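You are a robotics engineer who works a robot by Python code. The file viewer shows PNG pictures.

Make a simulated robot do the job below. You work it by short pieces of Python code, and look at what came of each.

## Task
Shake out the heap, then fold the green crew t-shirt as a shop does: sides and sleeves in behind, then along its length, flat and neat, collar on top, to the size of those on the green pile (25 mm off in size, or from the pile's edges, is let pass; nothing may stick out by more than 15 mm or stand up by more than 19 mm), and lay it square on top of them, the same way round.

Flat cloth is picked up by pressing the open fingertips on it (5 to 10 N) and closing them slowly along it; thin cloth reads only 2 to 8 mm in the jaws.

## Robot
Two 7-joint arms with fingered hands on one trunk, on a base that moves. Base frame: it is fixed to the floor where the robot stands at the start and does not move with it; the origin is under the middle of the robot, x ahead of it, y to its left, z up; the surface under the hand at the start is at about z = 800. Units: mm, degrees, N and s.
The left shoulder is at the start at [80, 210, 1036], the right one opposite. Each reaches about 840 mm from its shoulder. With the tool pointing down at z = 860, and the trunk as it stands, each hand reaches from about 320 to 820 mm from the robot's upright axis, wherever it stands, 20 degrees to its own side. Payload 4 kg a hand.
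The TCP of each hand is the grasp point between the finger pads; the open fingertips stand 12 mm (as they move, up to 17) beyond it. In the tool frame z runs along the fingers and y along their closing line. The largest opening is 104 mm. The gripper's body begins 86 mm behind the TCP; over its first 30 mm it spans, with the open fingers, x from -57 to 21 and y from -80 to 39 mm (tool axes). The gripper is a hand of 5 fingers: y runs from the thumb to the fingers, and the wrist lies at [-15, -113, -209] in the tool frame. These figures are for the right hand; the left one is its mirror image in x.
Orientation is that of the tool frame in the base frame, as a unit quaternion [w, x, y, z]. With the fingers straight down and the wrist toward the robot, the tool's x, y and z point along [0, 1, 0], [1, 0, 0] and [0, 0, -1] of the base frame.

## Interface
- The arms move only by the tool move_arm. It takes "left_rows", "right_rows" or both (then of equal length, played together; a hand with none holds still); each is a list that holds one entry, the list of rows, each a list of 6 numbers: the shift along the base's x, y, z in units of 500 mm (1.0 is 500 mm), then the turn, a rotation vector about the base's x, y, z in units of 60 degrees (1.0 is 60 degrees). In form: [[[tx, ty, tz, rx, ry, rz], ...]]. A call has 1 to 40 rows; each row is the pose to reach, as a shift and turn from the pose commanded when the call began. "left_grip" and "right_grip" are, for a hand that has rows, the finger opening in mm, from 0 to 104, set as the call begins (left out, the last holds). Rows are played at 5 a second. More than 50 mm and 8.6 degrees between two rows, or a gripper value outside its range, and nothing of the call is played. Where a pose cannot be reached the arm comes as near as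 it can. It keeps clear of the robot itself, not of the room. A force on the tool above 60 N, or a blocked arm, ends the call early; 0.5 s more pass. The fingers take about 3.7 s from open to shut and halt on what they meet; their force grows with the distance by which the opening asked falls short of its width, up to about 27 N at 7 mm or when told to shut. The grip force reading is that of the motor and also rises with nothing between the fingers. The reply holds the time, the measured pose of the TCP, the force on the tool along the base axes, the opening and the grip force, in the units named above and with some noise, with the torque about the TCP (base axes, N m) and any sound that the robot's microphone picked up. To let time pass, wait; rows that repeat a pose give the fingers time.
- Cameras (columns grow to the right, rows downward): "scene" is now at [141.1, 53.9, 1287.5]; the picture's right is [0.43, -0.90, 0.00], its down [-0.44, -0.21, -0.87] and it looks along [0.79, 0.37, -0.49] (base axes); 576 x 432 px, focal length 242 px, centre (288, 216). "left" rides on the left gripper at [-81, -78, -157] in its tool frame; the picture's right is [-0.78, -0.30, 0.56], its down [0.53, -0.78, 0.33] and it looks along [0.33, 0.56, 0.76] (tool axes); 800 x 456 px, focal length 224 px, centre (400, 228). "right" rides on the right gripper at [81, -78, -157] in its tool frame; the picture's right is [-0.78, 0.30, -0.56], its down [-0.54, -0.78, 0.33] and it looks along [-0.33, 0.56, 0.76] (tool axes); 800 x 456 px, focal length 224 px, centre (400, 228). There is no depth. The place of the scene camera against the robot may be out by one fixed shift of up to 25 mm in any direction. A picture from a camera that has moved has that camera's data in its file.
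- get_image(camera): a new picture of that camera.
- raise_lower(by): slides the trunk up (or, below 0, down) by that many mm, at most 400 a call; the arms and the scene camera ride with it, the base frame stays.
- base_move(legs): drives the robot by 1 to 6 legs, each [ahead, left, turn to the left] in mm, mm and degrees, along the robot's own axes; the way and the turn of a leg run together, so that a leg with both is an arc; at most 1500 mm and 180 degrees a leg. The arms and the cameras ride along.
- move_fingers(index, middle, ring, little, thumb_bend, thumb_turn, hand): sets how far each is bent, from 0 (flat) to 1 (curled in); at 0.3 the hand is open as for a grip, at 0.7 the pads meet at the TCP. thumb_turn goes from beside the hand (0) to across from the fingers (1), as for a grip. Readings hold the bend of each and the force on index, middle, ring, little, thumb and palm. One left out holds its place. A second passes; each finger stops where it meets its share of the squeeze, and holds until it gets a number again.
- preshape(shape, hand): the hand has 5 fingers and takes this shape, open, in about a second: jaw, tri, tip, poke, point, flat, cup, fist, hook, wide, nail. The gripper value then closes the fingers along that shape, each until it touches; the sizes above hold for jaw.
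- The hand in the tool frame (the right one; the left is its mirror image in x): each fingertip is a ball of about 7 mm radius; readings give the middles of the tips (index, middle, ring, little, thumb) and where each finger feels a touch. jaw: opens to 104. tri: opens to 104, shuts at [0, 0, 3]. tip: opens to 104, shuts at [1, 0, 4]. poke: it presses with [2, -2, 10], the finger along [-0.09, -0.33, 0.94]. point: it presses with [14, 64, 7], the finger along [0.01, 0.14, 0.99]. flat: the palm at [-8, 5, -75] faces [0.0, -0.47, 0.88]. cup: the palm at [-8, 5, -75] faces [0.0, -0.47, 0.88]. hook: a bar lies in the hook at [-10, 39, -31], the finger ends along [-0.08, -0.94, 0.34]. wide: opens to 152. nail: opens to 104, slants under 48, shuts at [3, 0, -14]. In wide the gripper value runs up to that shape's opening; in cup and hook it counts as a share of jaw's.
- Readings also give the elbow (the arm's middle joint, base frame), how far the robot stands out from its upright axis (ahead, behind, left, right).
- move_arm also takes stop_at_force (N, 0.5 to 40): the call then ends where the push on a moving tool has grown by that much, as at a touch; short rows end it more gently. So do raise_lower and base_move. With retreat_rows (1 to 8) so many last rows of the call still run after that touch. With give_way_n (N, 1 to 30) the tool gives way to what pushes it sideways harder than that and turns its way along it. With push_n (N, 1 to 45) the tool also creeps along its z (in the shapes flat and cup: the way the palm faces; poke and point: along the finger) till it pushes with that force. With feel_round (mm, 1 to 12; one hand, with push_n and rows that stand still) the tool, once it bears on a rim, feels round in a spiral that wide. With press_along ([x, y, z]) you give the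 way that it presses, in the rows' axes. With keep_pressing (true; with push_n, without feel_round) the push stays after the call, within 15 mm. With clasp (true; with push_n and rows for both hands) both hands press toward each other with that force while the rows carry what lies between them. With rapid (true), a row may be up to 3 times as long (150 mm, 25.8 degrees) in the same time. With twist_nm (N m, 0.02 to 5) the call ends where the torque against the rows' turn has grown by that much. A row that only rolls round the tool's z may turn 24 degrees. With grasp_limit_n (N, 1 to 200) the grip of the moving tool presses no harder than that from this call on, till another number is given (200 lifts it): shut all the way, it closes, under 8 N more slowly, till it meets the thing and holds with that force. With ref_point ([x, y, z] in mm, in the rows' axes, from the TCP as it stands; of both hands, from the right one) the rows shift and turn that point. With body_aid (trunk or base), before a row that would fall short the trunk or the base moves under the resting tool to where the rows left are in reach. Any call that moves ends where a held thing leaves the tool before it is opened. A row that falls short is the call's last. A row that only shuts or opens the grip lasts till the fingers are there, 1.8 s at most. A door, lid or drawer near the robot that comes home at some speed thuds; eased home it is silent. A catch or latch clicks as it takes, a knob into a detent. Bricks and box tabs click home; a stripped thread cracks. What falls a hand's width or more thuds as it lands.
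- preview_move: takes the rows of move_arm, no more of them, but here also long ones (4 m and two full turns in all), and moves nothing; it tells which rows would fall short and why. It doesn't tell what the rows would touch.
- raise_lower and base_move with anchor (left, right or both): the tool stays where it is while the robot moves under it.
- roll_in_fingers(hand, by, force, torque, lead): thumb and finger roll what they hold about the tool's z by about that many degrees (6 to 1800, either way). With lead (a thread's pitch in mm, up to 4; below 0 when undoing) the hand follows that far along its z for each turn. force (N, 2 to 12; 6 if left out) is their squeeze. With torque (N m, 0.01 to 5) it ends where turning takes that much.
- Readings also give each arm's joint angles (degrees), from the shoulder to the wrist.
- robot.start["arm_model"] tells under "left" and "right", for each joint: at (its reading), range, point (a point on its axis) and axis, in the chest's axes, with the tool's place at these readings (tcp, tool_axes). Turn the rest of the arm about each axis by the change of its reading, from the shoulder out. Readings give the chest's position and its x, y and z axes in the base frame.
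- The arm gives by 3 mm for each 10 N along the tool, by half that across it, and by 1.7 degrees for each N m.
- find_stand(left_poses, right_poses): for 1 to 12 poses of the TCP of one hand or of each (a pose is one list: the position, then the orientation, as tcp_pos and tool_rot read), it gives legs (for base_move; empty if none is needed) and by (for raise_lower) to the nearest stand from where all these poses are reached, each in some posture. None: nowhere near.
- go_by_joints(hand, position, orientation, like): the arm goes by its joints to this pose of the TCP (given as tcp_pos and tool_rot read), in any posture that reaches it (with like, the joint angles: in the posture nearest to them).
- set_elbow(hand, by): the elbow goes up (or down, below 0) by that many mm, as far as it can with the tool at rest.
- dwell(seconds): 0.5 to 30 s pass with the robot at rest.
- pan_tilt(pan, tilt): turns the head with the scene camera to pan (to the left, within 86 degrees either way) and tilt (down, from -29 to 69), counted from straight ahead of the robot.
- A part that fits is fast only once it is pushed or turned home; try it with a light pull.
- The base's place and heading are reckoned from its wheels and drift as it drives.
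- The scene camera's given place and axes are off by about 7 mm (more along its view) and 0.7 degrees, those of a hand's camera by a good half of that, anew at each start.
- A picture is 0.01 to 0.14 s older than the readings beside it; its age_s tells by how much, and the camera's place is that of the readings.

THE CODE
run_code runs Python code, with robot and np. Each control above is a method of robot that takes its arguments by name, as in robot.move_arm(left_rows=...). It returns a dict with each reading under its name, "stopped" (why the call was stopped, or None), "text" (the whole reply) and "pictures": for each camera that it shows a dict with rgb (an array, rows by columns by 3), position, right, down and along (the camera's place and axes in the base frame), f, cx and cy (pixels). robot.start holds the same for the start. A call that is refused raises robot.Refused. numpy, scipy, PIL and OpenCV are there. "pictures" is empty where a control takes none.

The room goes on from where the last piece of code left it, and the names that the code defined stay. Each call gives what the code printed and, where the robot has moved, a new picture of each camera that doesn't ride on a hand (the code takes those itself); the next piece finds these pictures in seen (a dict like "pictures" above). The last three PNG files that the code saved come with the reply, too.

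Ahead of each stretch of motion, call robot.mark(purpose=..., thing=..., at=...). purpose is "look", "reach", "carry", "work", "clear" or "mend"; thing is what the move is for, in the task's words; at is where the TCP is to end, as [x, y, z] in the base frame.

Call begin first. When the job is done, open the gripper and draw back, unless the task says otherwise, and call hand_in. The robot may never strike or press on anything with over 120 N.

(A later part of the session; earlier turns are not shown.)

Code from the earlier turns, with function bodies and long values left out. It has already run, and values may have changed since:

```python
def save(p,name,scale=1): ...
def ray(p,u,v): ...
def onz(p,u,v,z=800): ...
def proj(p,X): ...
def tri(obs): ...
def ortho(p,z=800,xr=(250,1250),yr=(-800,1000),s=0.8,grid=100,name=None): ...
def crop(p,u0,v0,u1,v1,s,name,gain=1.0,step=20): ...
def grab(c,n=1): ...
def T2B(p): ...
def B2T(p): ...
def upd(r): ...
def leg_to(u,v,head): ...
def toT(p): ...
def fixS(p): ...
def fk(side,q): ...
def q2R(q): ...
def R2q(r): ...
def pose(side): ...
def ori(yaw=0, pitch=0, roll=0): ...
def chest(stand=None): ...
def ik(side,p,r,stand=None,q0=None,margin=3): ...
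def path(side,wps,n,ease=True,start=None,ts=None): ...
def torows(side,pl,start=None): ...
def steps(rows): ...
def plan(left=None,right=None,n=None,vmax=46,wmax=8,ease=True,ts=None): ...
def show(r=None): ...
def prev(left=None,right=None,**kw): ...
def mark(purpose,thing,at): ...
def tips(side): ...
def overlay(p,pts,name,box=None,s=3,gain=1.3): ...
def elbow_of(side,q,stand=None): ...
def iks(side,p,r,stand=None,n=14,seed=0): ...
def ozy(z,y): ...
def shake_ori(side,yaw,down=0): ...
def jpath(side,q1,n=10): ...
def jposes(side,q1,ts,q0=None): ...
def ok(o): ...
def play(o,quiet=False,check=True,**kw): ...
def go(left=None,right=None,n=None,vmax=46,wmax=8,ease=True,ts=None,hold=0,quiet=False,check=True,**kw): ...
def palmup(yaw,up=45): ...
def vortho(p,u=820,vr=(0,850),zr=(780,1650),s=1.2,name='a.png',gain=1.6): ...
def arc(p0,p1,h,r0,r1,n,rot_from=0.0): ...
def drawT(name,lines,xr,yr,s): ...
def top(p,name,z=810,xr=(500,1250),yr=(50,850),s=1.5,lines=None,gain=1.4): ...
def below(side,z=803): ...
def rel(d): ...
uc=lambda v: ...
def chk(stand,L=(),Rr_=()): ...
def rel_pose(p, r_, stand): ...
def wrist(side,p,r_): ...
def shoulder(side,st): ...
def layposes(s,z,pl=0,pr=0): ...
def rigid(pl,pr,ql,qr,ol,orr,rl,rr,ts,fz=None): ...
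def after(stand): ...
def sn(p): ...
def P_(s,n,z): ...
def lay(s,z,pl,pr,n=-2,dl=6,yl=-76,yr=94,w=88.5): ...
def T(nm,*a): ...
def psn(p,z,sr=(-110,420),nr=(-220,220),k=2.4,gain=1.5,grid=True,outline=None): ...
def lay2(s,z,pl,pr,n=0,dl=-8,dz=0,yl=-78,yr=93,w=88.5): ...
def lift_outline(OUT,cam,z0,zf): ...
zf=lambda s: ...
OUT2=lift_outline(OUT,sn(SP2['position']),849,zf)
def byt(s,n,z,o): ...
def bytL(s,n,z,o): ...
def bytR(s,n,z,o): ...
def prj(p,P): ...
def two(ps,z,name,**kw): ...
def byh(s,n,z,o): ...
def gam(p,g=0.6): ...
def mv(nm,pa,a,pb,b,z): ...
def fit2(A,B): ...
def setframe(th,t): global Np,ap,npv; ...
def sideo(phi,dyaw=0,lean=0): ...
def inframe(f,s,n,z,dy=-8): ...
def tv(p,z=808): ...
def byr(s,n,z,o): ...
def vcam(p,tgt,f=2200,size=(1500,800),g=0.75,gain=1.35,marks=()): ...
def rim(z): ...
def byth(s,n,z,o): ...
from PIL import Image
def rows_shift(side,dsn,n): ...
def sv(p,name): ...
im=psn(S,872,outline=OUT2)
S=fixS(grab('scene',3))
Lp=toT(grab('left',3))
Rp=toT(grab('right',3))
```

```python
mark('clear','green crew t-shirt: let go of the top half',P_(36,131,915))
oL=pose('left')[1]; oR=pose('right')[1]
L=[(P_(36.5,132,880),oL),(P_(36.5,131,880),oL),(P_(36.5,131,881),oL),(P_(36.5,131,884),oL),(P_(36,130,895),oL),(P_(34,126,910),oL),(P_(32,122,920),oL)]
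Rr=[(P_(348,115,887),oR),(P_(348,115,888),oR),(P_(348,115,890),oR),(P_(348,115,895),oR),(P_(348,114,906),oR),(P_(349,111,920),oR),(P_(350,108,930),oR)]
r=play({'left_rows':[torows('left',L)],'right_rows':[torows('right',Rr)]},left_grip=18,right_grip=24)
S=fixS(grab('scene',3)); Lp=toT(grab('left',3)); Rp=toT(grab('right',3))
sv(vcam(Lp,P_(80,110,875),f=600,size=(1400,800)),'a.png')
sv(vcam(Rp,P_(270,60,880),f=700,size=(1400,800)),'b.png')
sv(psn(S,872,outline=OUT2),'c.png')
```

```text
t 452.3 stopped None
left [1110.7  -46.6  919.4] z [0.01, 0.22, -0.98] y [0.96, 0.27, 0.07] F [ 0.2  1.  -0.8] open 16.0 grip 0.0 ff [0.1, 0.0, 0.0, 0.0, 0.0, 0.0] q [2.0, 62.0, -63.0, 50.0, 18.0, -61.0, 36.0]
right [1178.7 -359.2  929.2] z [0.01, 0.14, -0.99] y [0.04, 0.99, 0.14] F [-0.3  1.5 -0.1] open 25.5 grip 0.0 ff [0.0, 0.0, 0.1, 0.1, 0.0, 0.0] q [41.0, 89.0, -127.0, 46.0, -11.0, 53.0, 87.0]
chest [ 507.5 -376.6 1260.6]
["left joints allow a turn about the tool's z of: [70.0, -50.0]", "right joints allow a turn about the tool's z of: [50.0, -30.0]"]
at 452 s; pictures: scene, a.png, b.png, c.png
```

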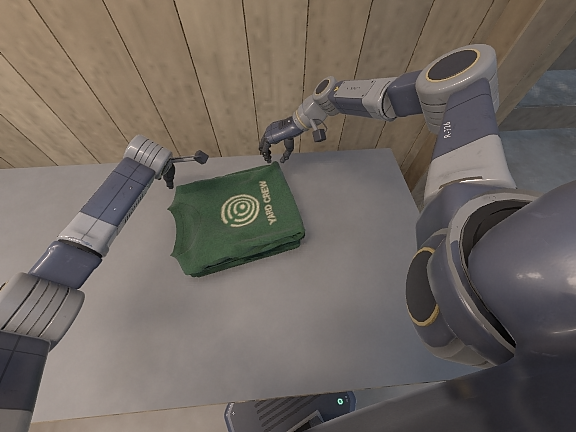

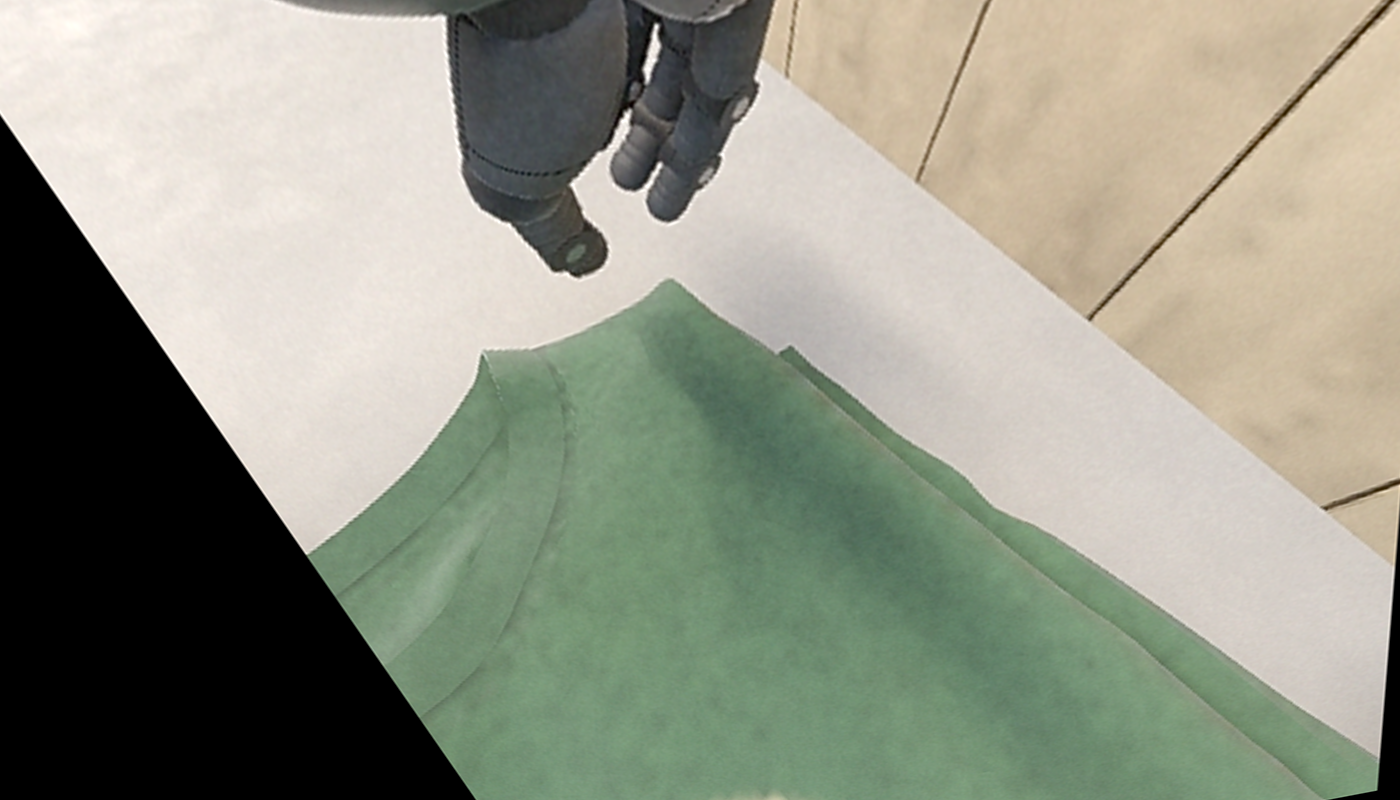

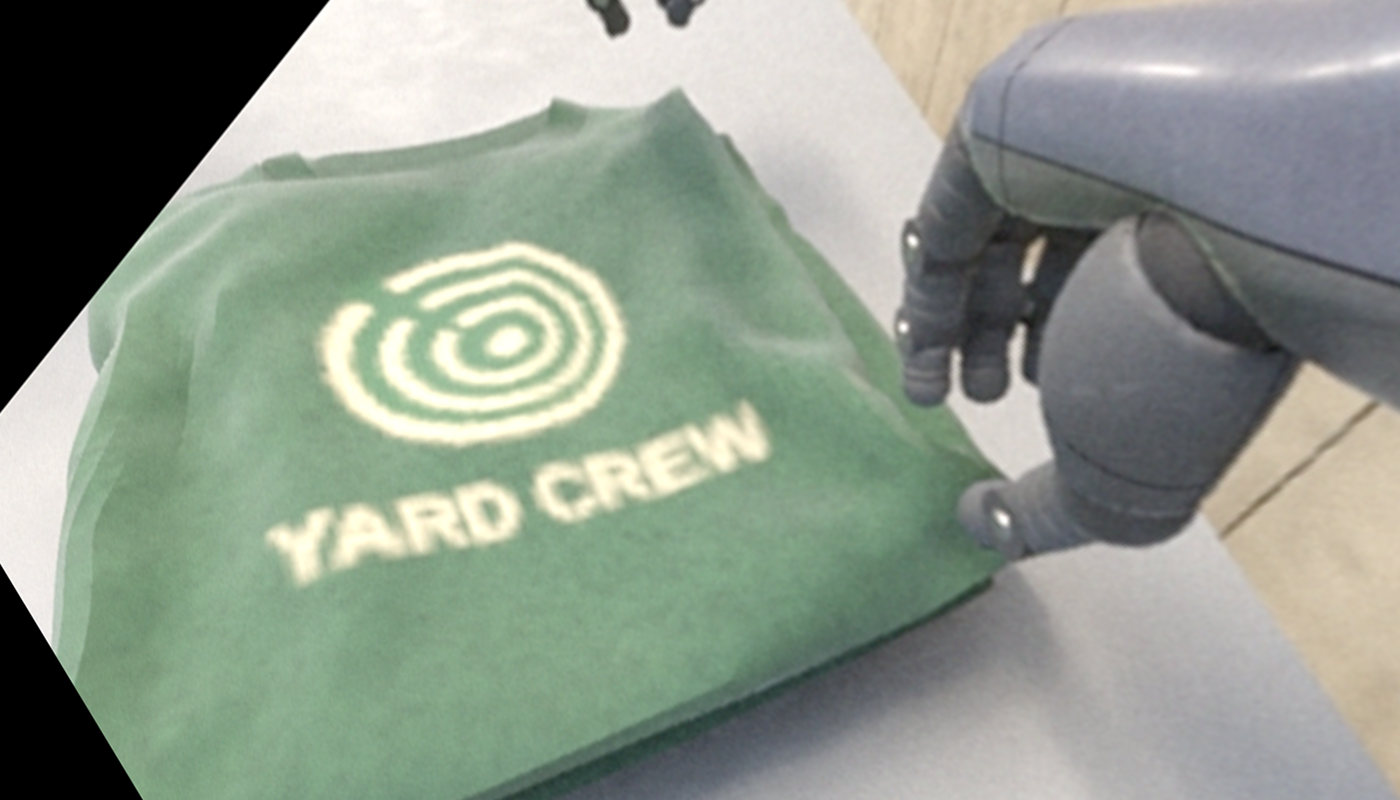

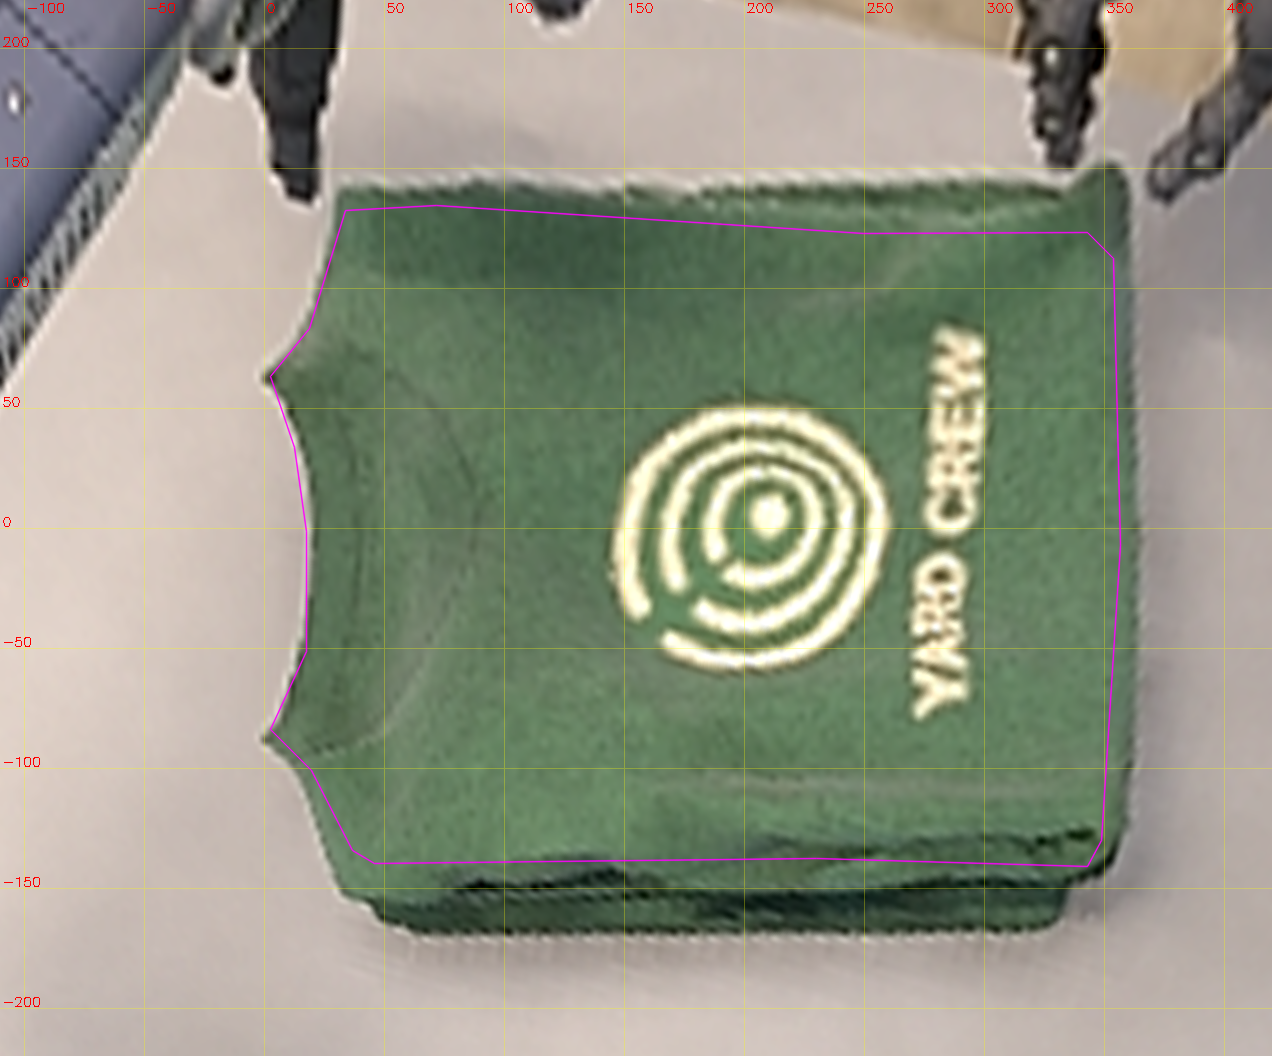

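```python
Va=vcam(Lp,P_(80,110,875),f=600,size=(1400,800)); Vb=vcam(Rp,P_(270,60,880),f=700,size=(1400,800))
def sp(S,s,n,z=872):
    u,v=prj(S,P_(s,n,z)); return (S,u,v)
T('far shoulder',(Va,670,279),(Vb,680,88),sp(S,30.5,141))
T('far shoulder LR',(Va,670,279),(Vb,680,88))
T('far neck',(Va,483,351),(Vb,553,98),sp(S,0,63))
T('logo',(Vb,510,342),sp(S,210,5.5))
T('W top right',(Vb,750,403),sp(S,281,84))
T('Y topleft',(Vb,268,532),sp(S,271,-78))
T('hem far corner',(Va,790,346),(Vb,728,134))
sv(vcam(S,P_(180,-140,860),f=2200,size=(1500,700)),'a.png')
sv(vcam(Rp,P_(150,-120,875),f=1200,size=(1400,800)),'b.png')
sv(vcam(Lp,P_(250,60,875),f=700,size=(1400,800)),'c.png')
```

```text
far shoulder [ 31.2 143.3 871.1] [2.9 1.3 2.2]
far shoulder LR [ 36.8 140.6 874.7] [0.7 0.7]
far neck [ -3.8  74.2 860.9] [4.1 3.2 1.5]
logo [209.7   3.2 876.3] [1.3 1.3]
W top right [279.2  75.9 883.1] [1. 1.]
Y topleft [270.3 -83.5 882.8] [1.6 1.6]
hem far corner [ 87.3 149.9 869.8] [0.5 0.5]
at 452 s; pictures: a.png, b.png, c.png
```

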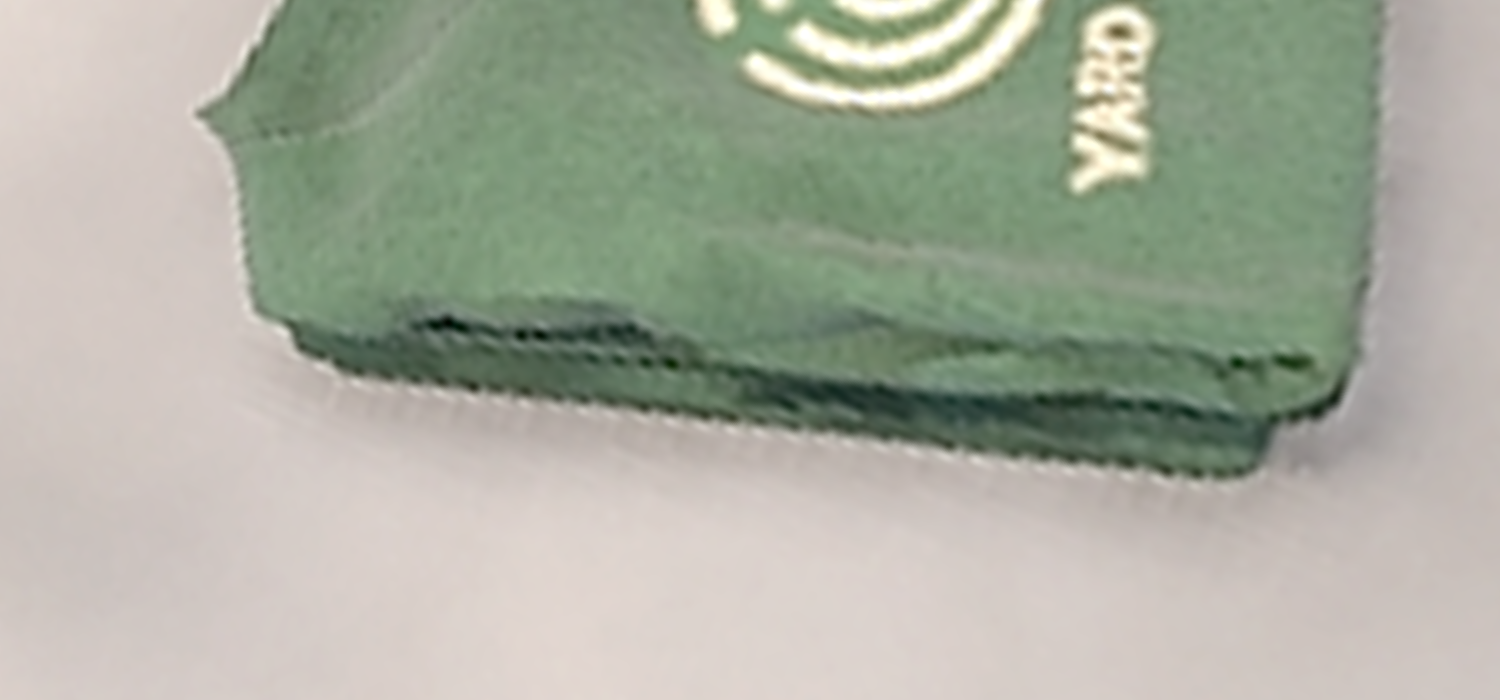

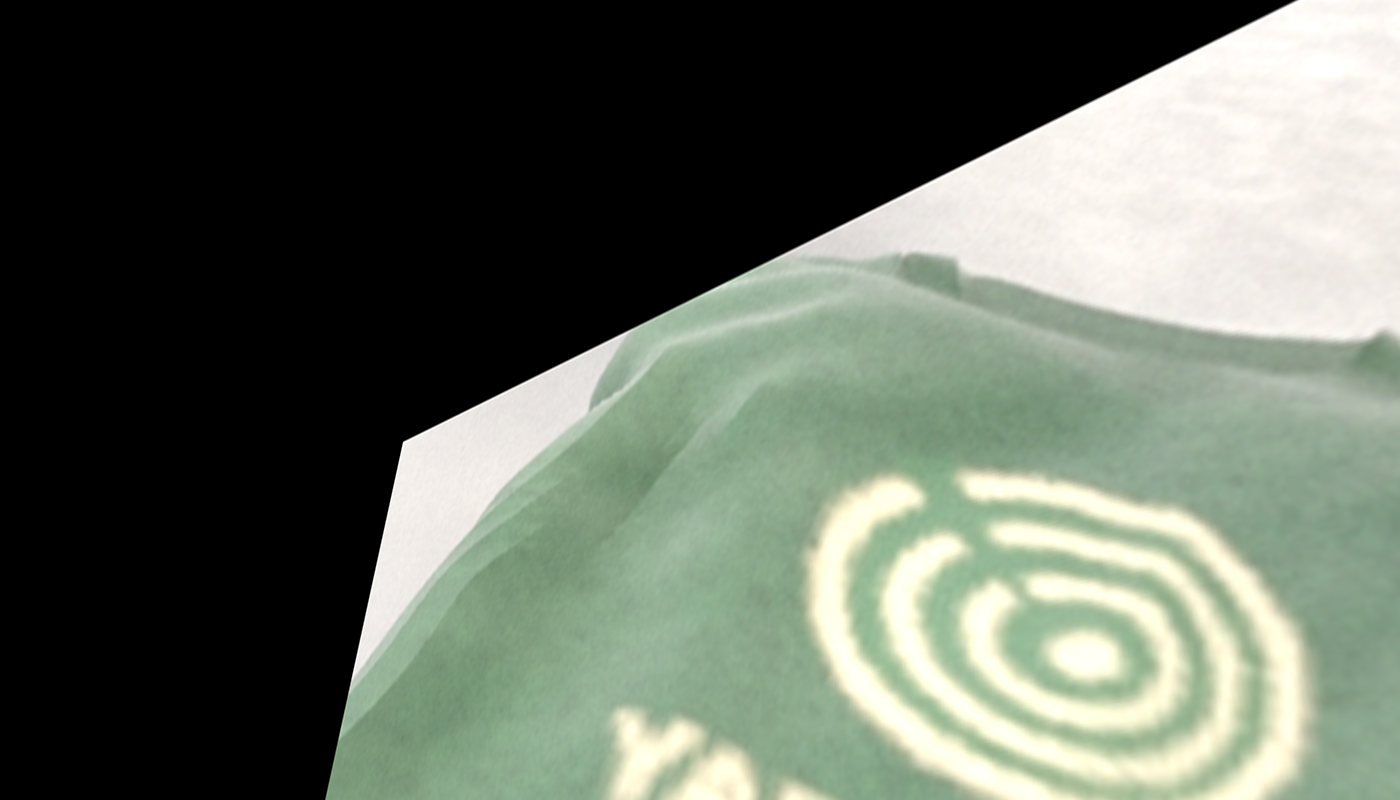

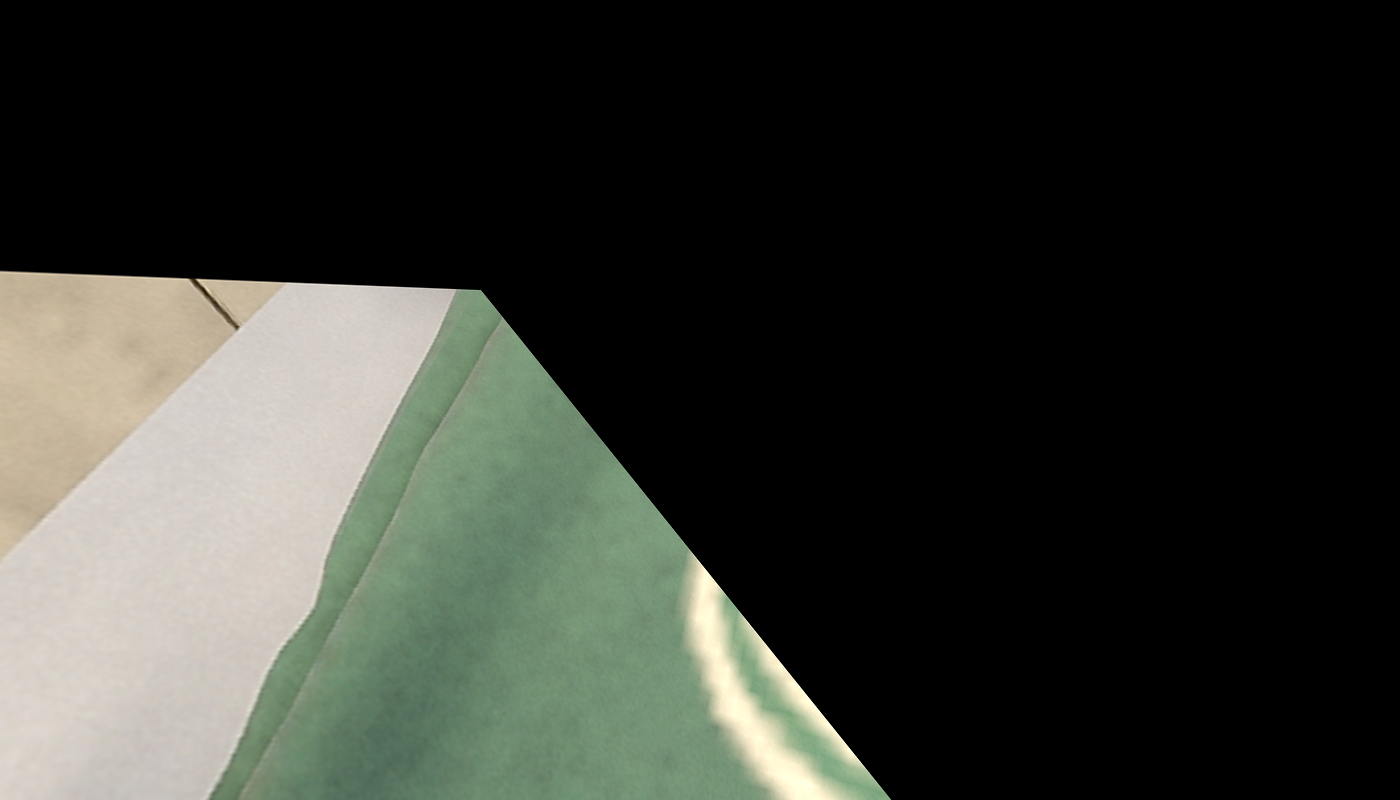

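```python
print(sn(Lp['position']),sn(Rp['position']))
sv(psn(Lp,872,outline=OUT2,sr=(-30,380),nr=(20,200),k=3.4),'a.png')
sv(psn(S,872,outline=OUT2,sr=(-30,380),nr=(20,200),k=3.4),'b.png')
sv(psn(Rp,872,outline=OUT2,sr=(-30,380),nr=(-180,200),k=3.0),'c.png')
```

```text
[ 144.3   37.7 1050. ] [ 420.8   -0.2 1074.4]
at 452 s; pictures: a.png, b.png, c.png
```

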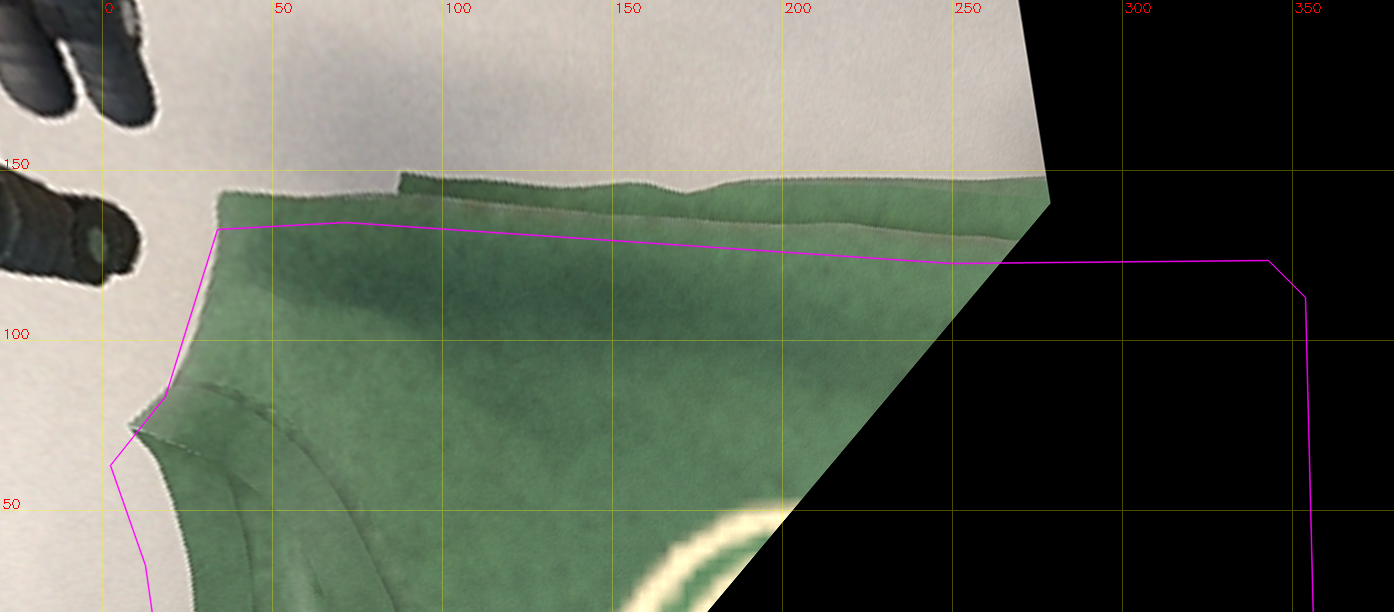

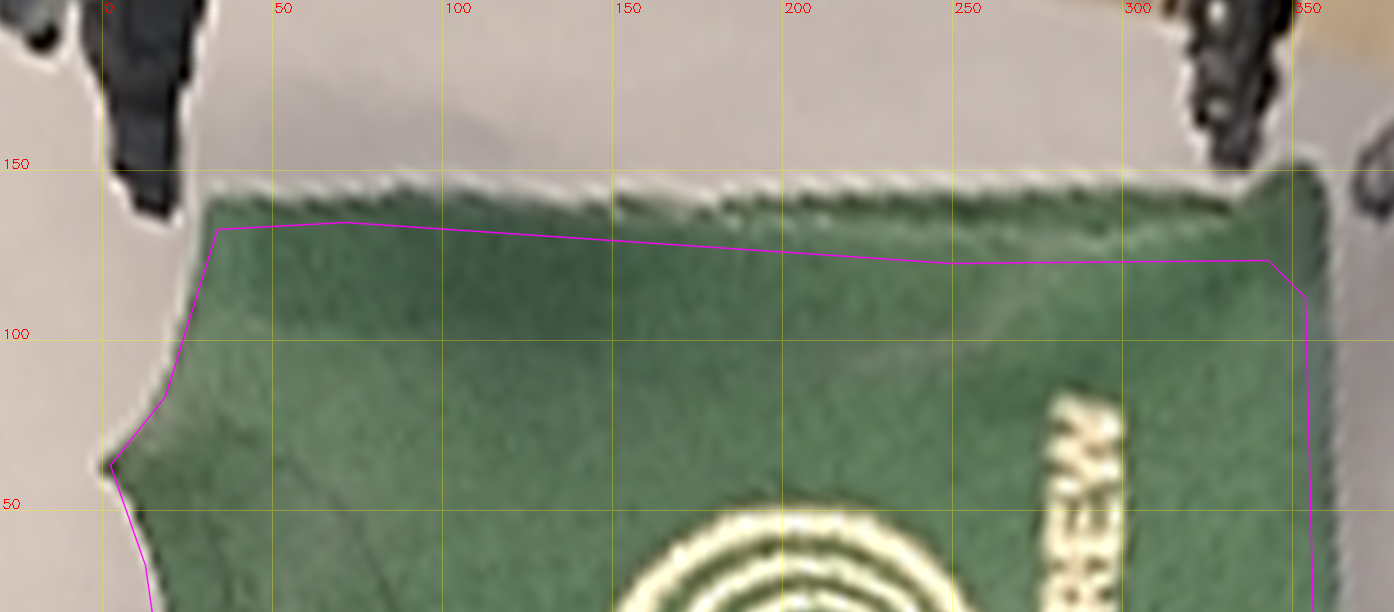

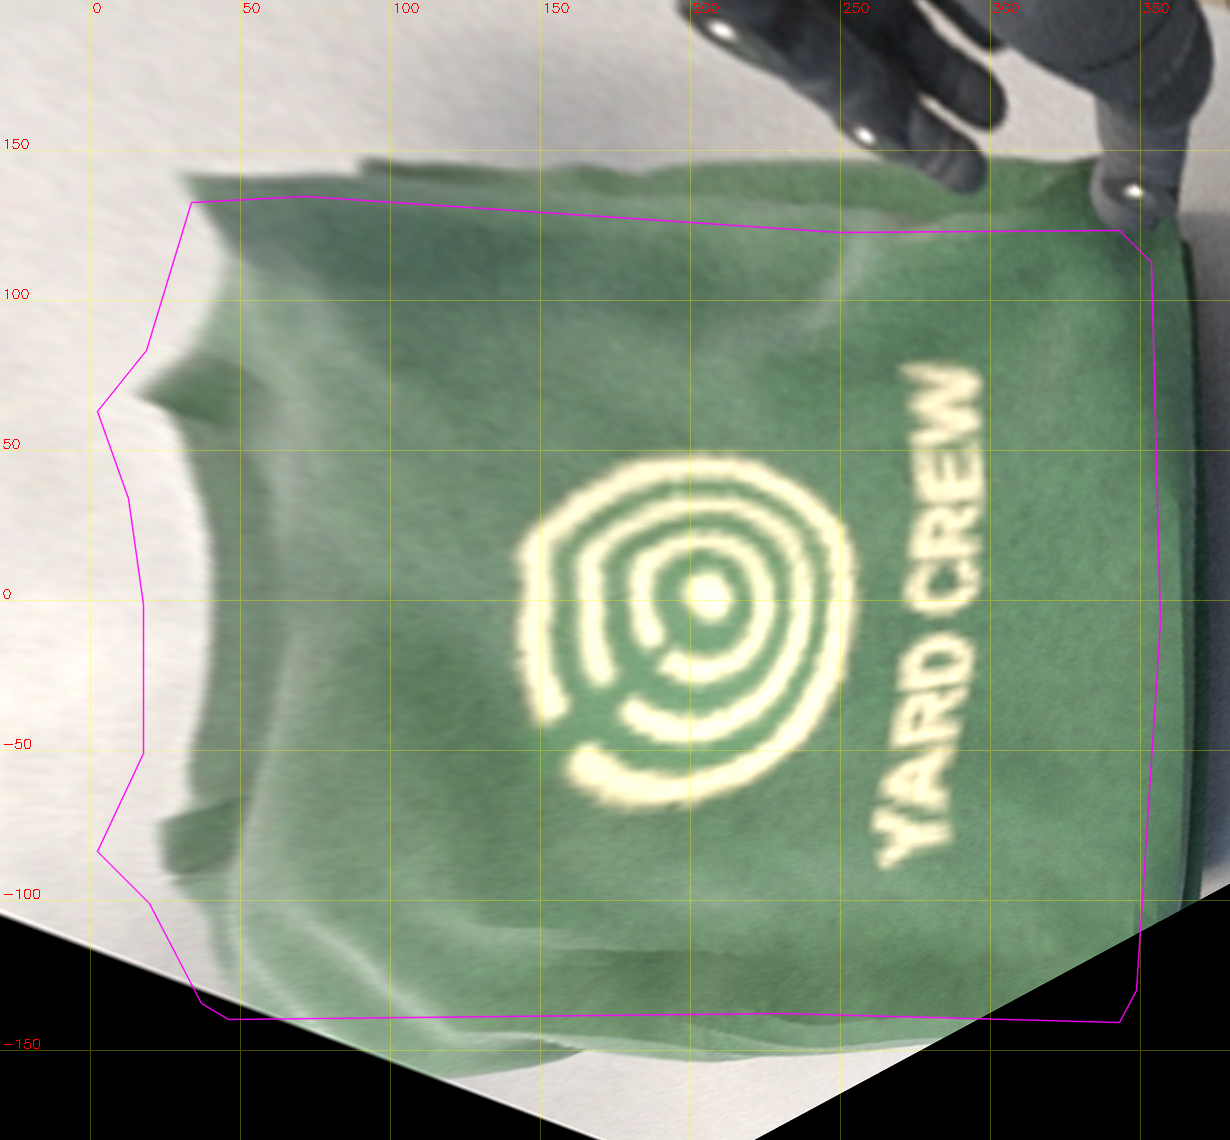

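```python
def camat(side,p,o):
    c=np.array([-81,-78,-157]) if side=='left' else np.array([81,-78,-157])
    a=np.array([.33,.56,.76]) if side=='left' else np.array([-.33,.56,.76])
    w=np.array([15,-113,-209]) if side=='left' else np.array([-15,-113,-209])
    cp=p+o.apply(c); 
    return np.round(sn(cp)), np.round(sn(cp+100*o.apply(a))-sn(cp)), np.round(sn(p+o.apply(w)))
for pos,o in [((-120,-90,915),(-30,22)),((10,-170,910),(-20,40)),((30,-170,910),(0,45)),((20,-150,915),(-30,50)),((40,-150,920),(-10,30))]:
    p=P_(*pos);oo=ori(*o)
    g,t=ok(plan(left=[(P_(20,20,935),None),(p,oo)]))
    print(pos,o,camat('left',p,oo),g,t[:150] if not g else '')
print(sn(np.array([507,-377,1261])))
```

```text
(-120, -90, 915) (-30, 22) (array([-155., -240., 1031.]), array([ 33.,  80., -49.]), array([-260., -209., 1066.])) True 
(10, -170, 910) (-20, 40) (array([ -16., -348.,  980.]), array([ 26.,  94., -22.]), array([-129., -342.,  998.])) True 
(30, -170, 910) (0, 45) (array([  65., -351.,  966.]), array([ -8.,  99., -14.]), array([ -43., -386.,  978.])) True 
(20, -150, 915) (-30, 50) (array([ -43., -328.,  956.]), array([43., 90., -6.]), array([-155., -304.,  963.])) True 
(40, -150, 920) (-10, 30) (array([  52., -317., 1017.]), array([  7.,  92., -38.]), array([ -59., -327., 1044.])) True 
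[ 194.5 -546.1 1261. ]
at 452 s; pictures: scene
```

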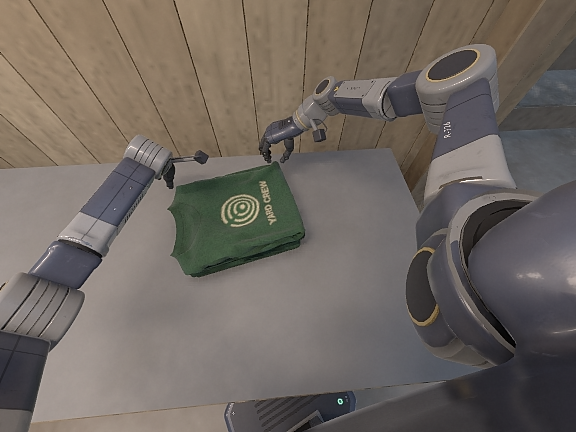

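```python
mark('reach','green crew t-shirt: near shoulder',P_(25,-120,912))
print(camat('left',P_(25,-120,912),ori(-22,50)))
r=go(left=[(P_(20,10,932),ori(0,25,5)),(P_(25,-120,912),ori(-22,50))])
Lp=toT(grab('left',4))
sv(gam(Lp,0.75) if False else Lp['rgb'].astype(np.uint8),'a.png')
sv(vcam(Lp,P_(110,-140,865),f=1300,size=(1500,700)),'b.png')
sv(vcam(Lp,P_(260,-140,865),f=2200,size=(1500,700)),'c.png')
```

```text
(array([ -13., -305.,  953.]), array([30., 95., -6.]), array([-127., -297.,  960.]))
t 454.6 stopped None
left [ 873.8 -103.3  913. ] z [0.71, -0.28, -0.64] y [0.59, -0.24, 0.77] F [ 1.7  0.9 -2.4] open 16.0 grip 0.0 ff [0.0, 0.0, 0.1, 0.0, 0.0, 0.0] q [80.0, 54.0, -132.0, 94.0, 31.0, 27.0, 11.0]
right [1178.4 -358.3  929.2] z [0.01, 0.14, -0.99] y [0.04, 0.99, 0.14] F [-0.5  1.   0.2] open 25.5 grip 0.0 ff [0.0, 0.1, 0.0, 0.1, 0.1, 0.1] q [40.0, 88.0, -127.0, 45.0, -11.0, 53.0, 87.0]
chest [ 506.1 -376.1 1260.7]
["left joints allow a turn about the tool's z of: [160.0, -30.0]"]
at 455 s; pictures: scene, a.png, b.png, c.png
```

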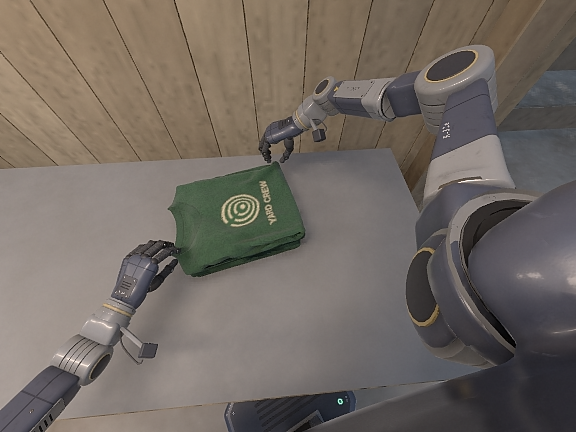

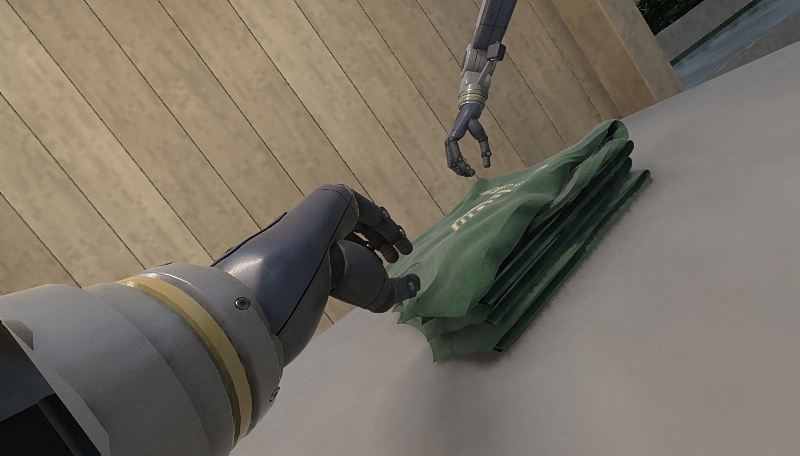

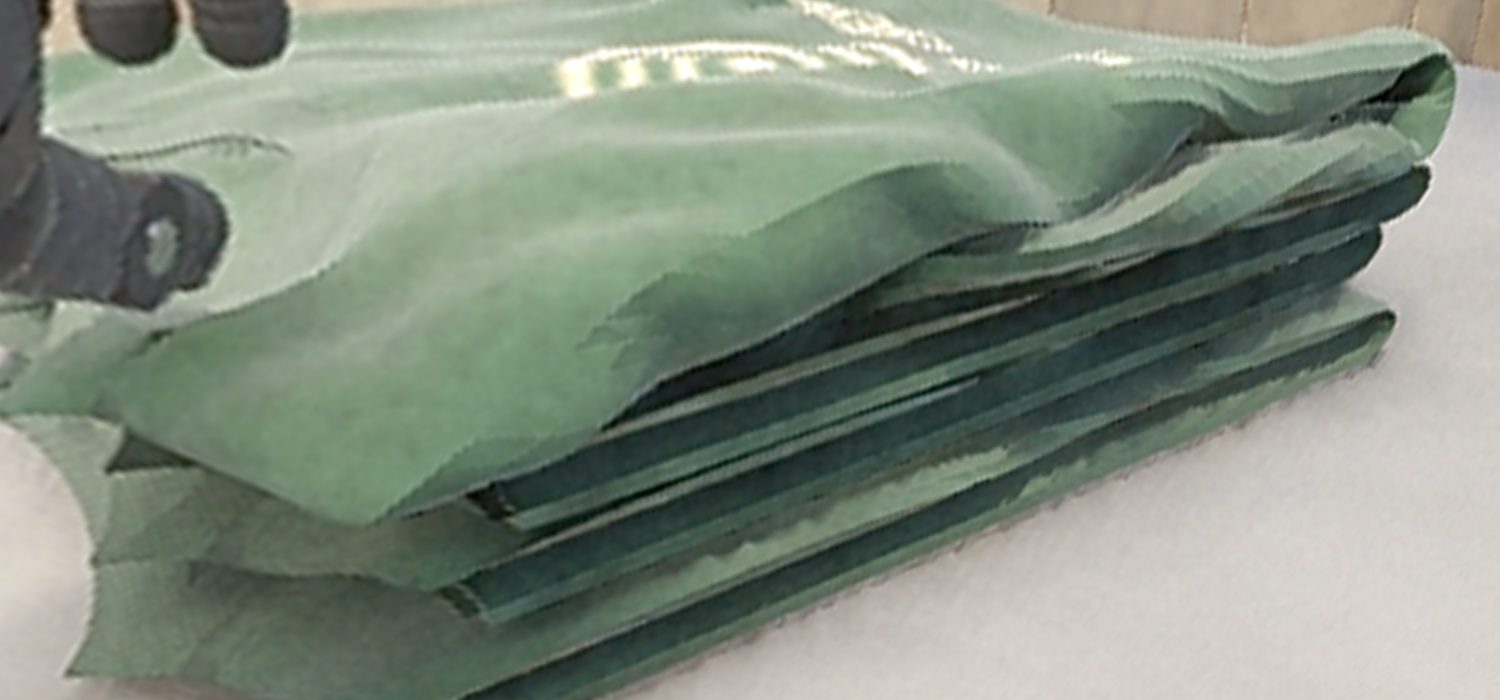

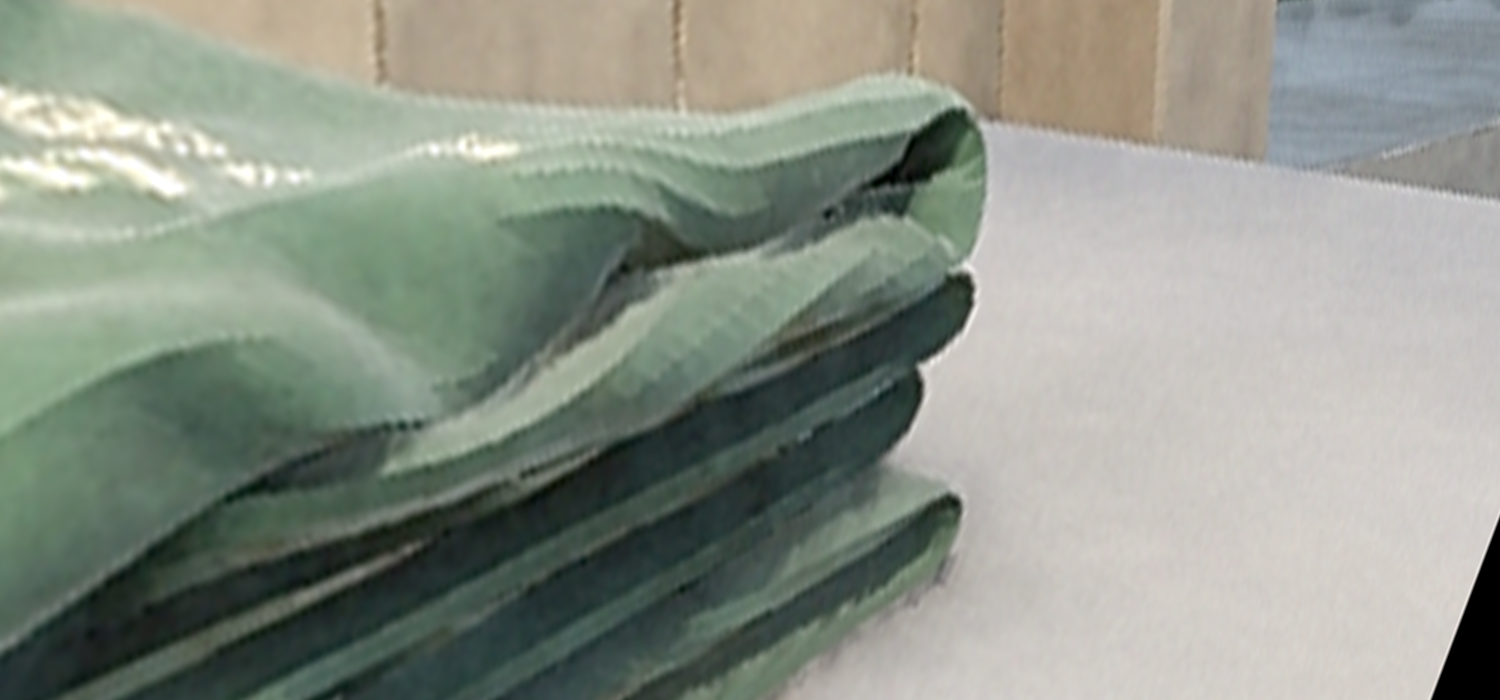

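```python
O=np.array(OUT2); print(O)
def ring(z,dn=0,ds=0): return [P_(s+ds,n+dn,z) for s,n in list(O)+[O[0]]]
def near(z,n=-139): return [P_(s,n,z) for s in (45,345)]
mk=[(near(z),c) for z,c in[(858.5,(255,0,0)),(839,(255,255,0)),(819.5,(0,255,255)),(800,(255,0,255))]]
mk+=[([P_(s,-139,800),P_(s,-139,895)],(255,255,255)) for s in(45,100,150,200,250,300,345)]
mk+=[(near(895),(255,255,255)),(near(880),(255,128,0))]
Vn=vcam(Lp,P_(110,-140,850),f=1150,size=(1500,900),marks=mk); sv(Vn,'a.png')
Vs=vcam(S,P_(190,-140,850),f=2600,size=(1500,600),marks=mk[:4]); sv(Vs,'b.png')
Vc=vcam(Lp,P_(30,-120,835),f=1800,size=(1500,900),marks=[(ring(800),(255,0,255)),(ring(858.5),(255,0,0))]); sv(Vc,'c.png')
```

```text
[[   2.4  -83.6]
 [  17.6  -51.1]
 [  17.6   -1.2]
 [  12.6   33.8]
 [   2.4   63.2]
 [  18.6   83.5]
 [  33.8  132.6]
 [  71.5  134.6]
 [ 249.6  122.7]
 [ 342.9  123.4]
 [ 353.7  112.6]
 [ 356.6   -7.3]
 [ 348.8 -130. ]
 [ 342.9 -140.8]
 [ 229.9 -137.7]
 [  46.  -139.6]
 [  36.9 -134.3]
 [  19.7 -101. ]]
at 455 s; pictures: a.png, b.png, c.png
```

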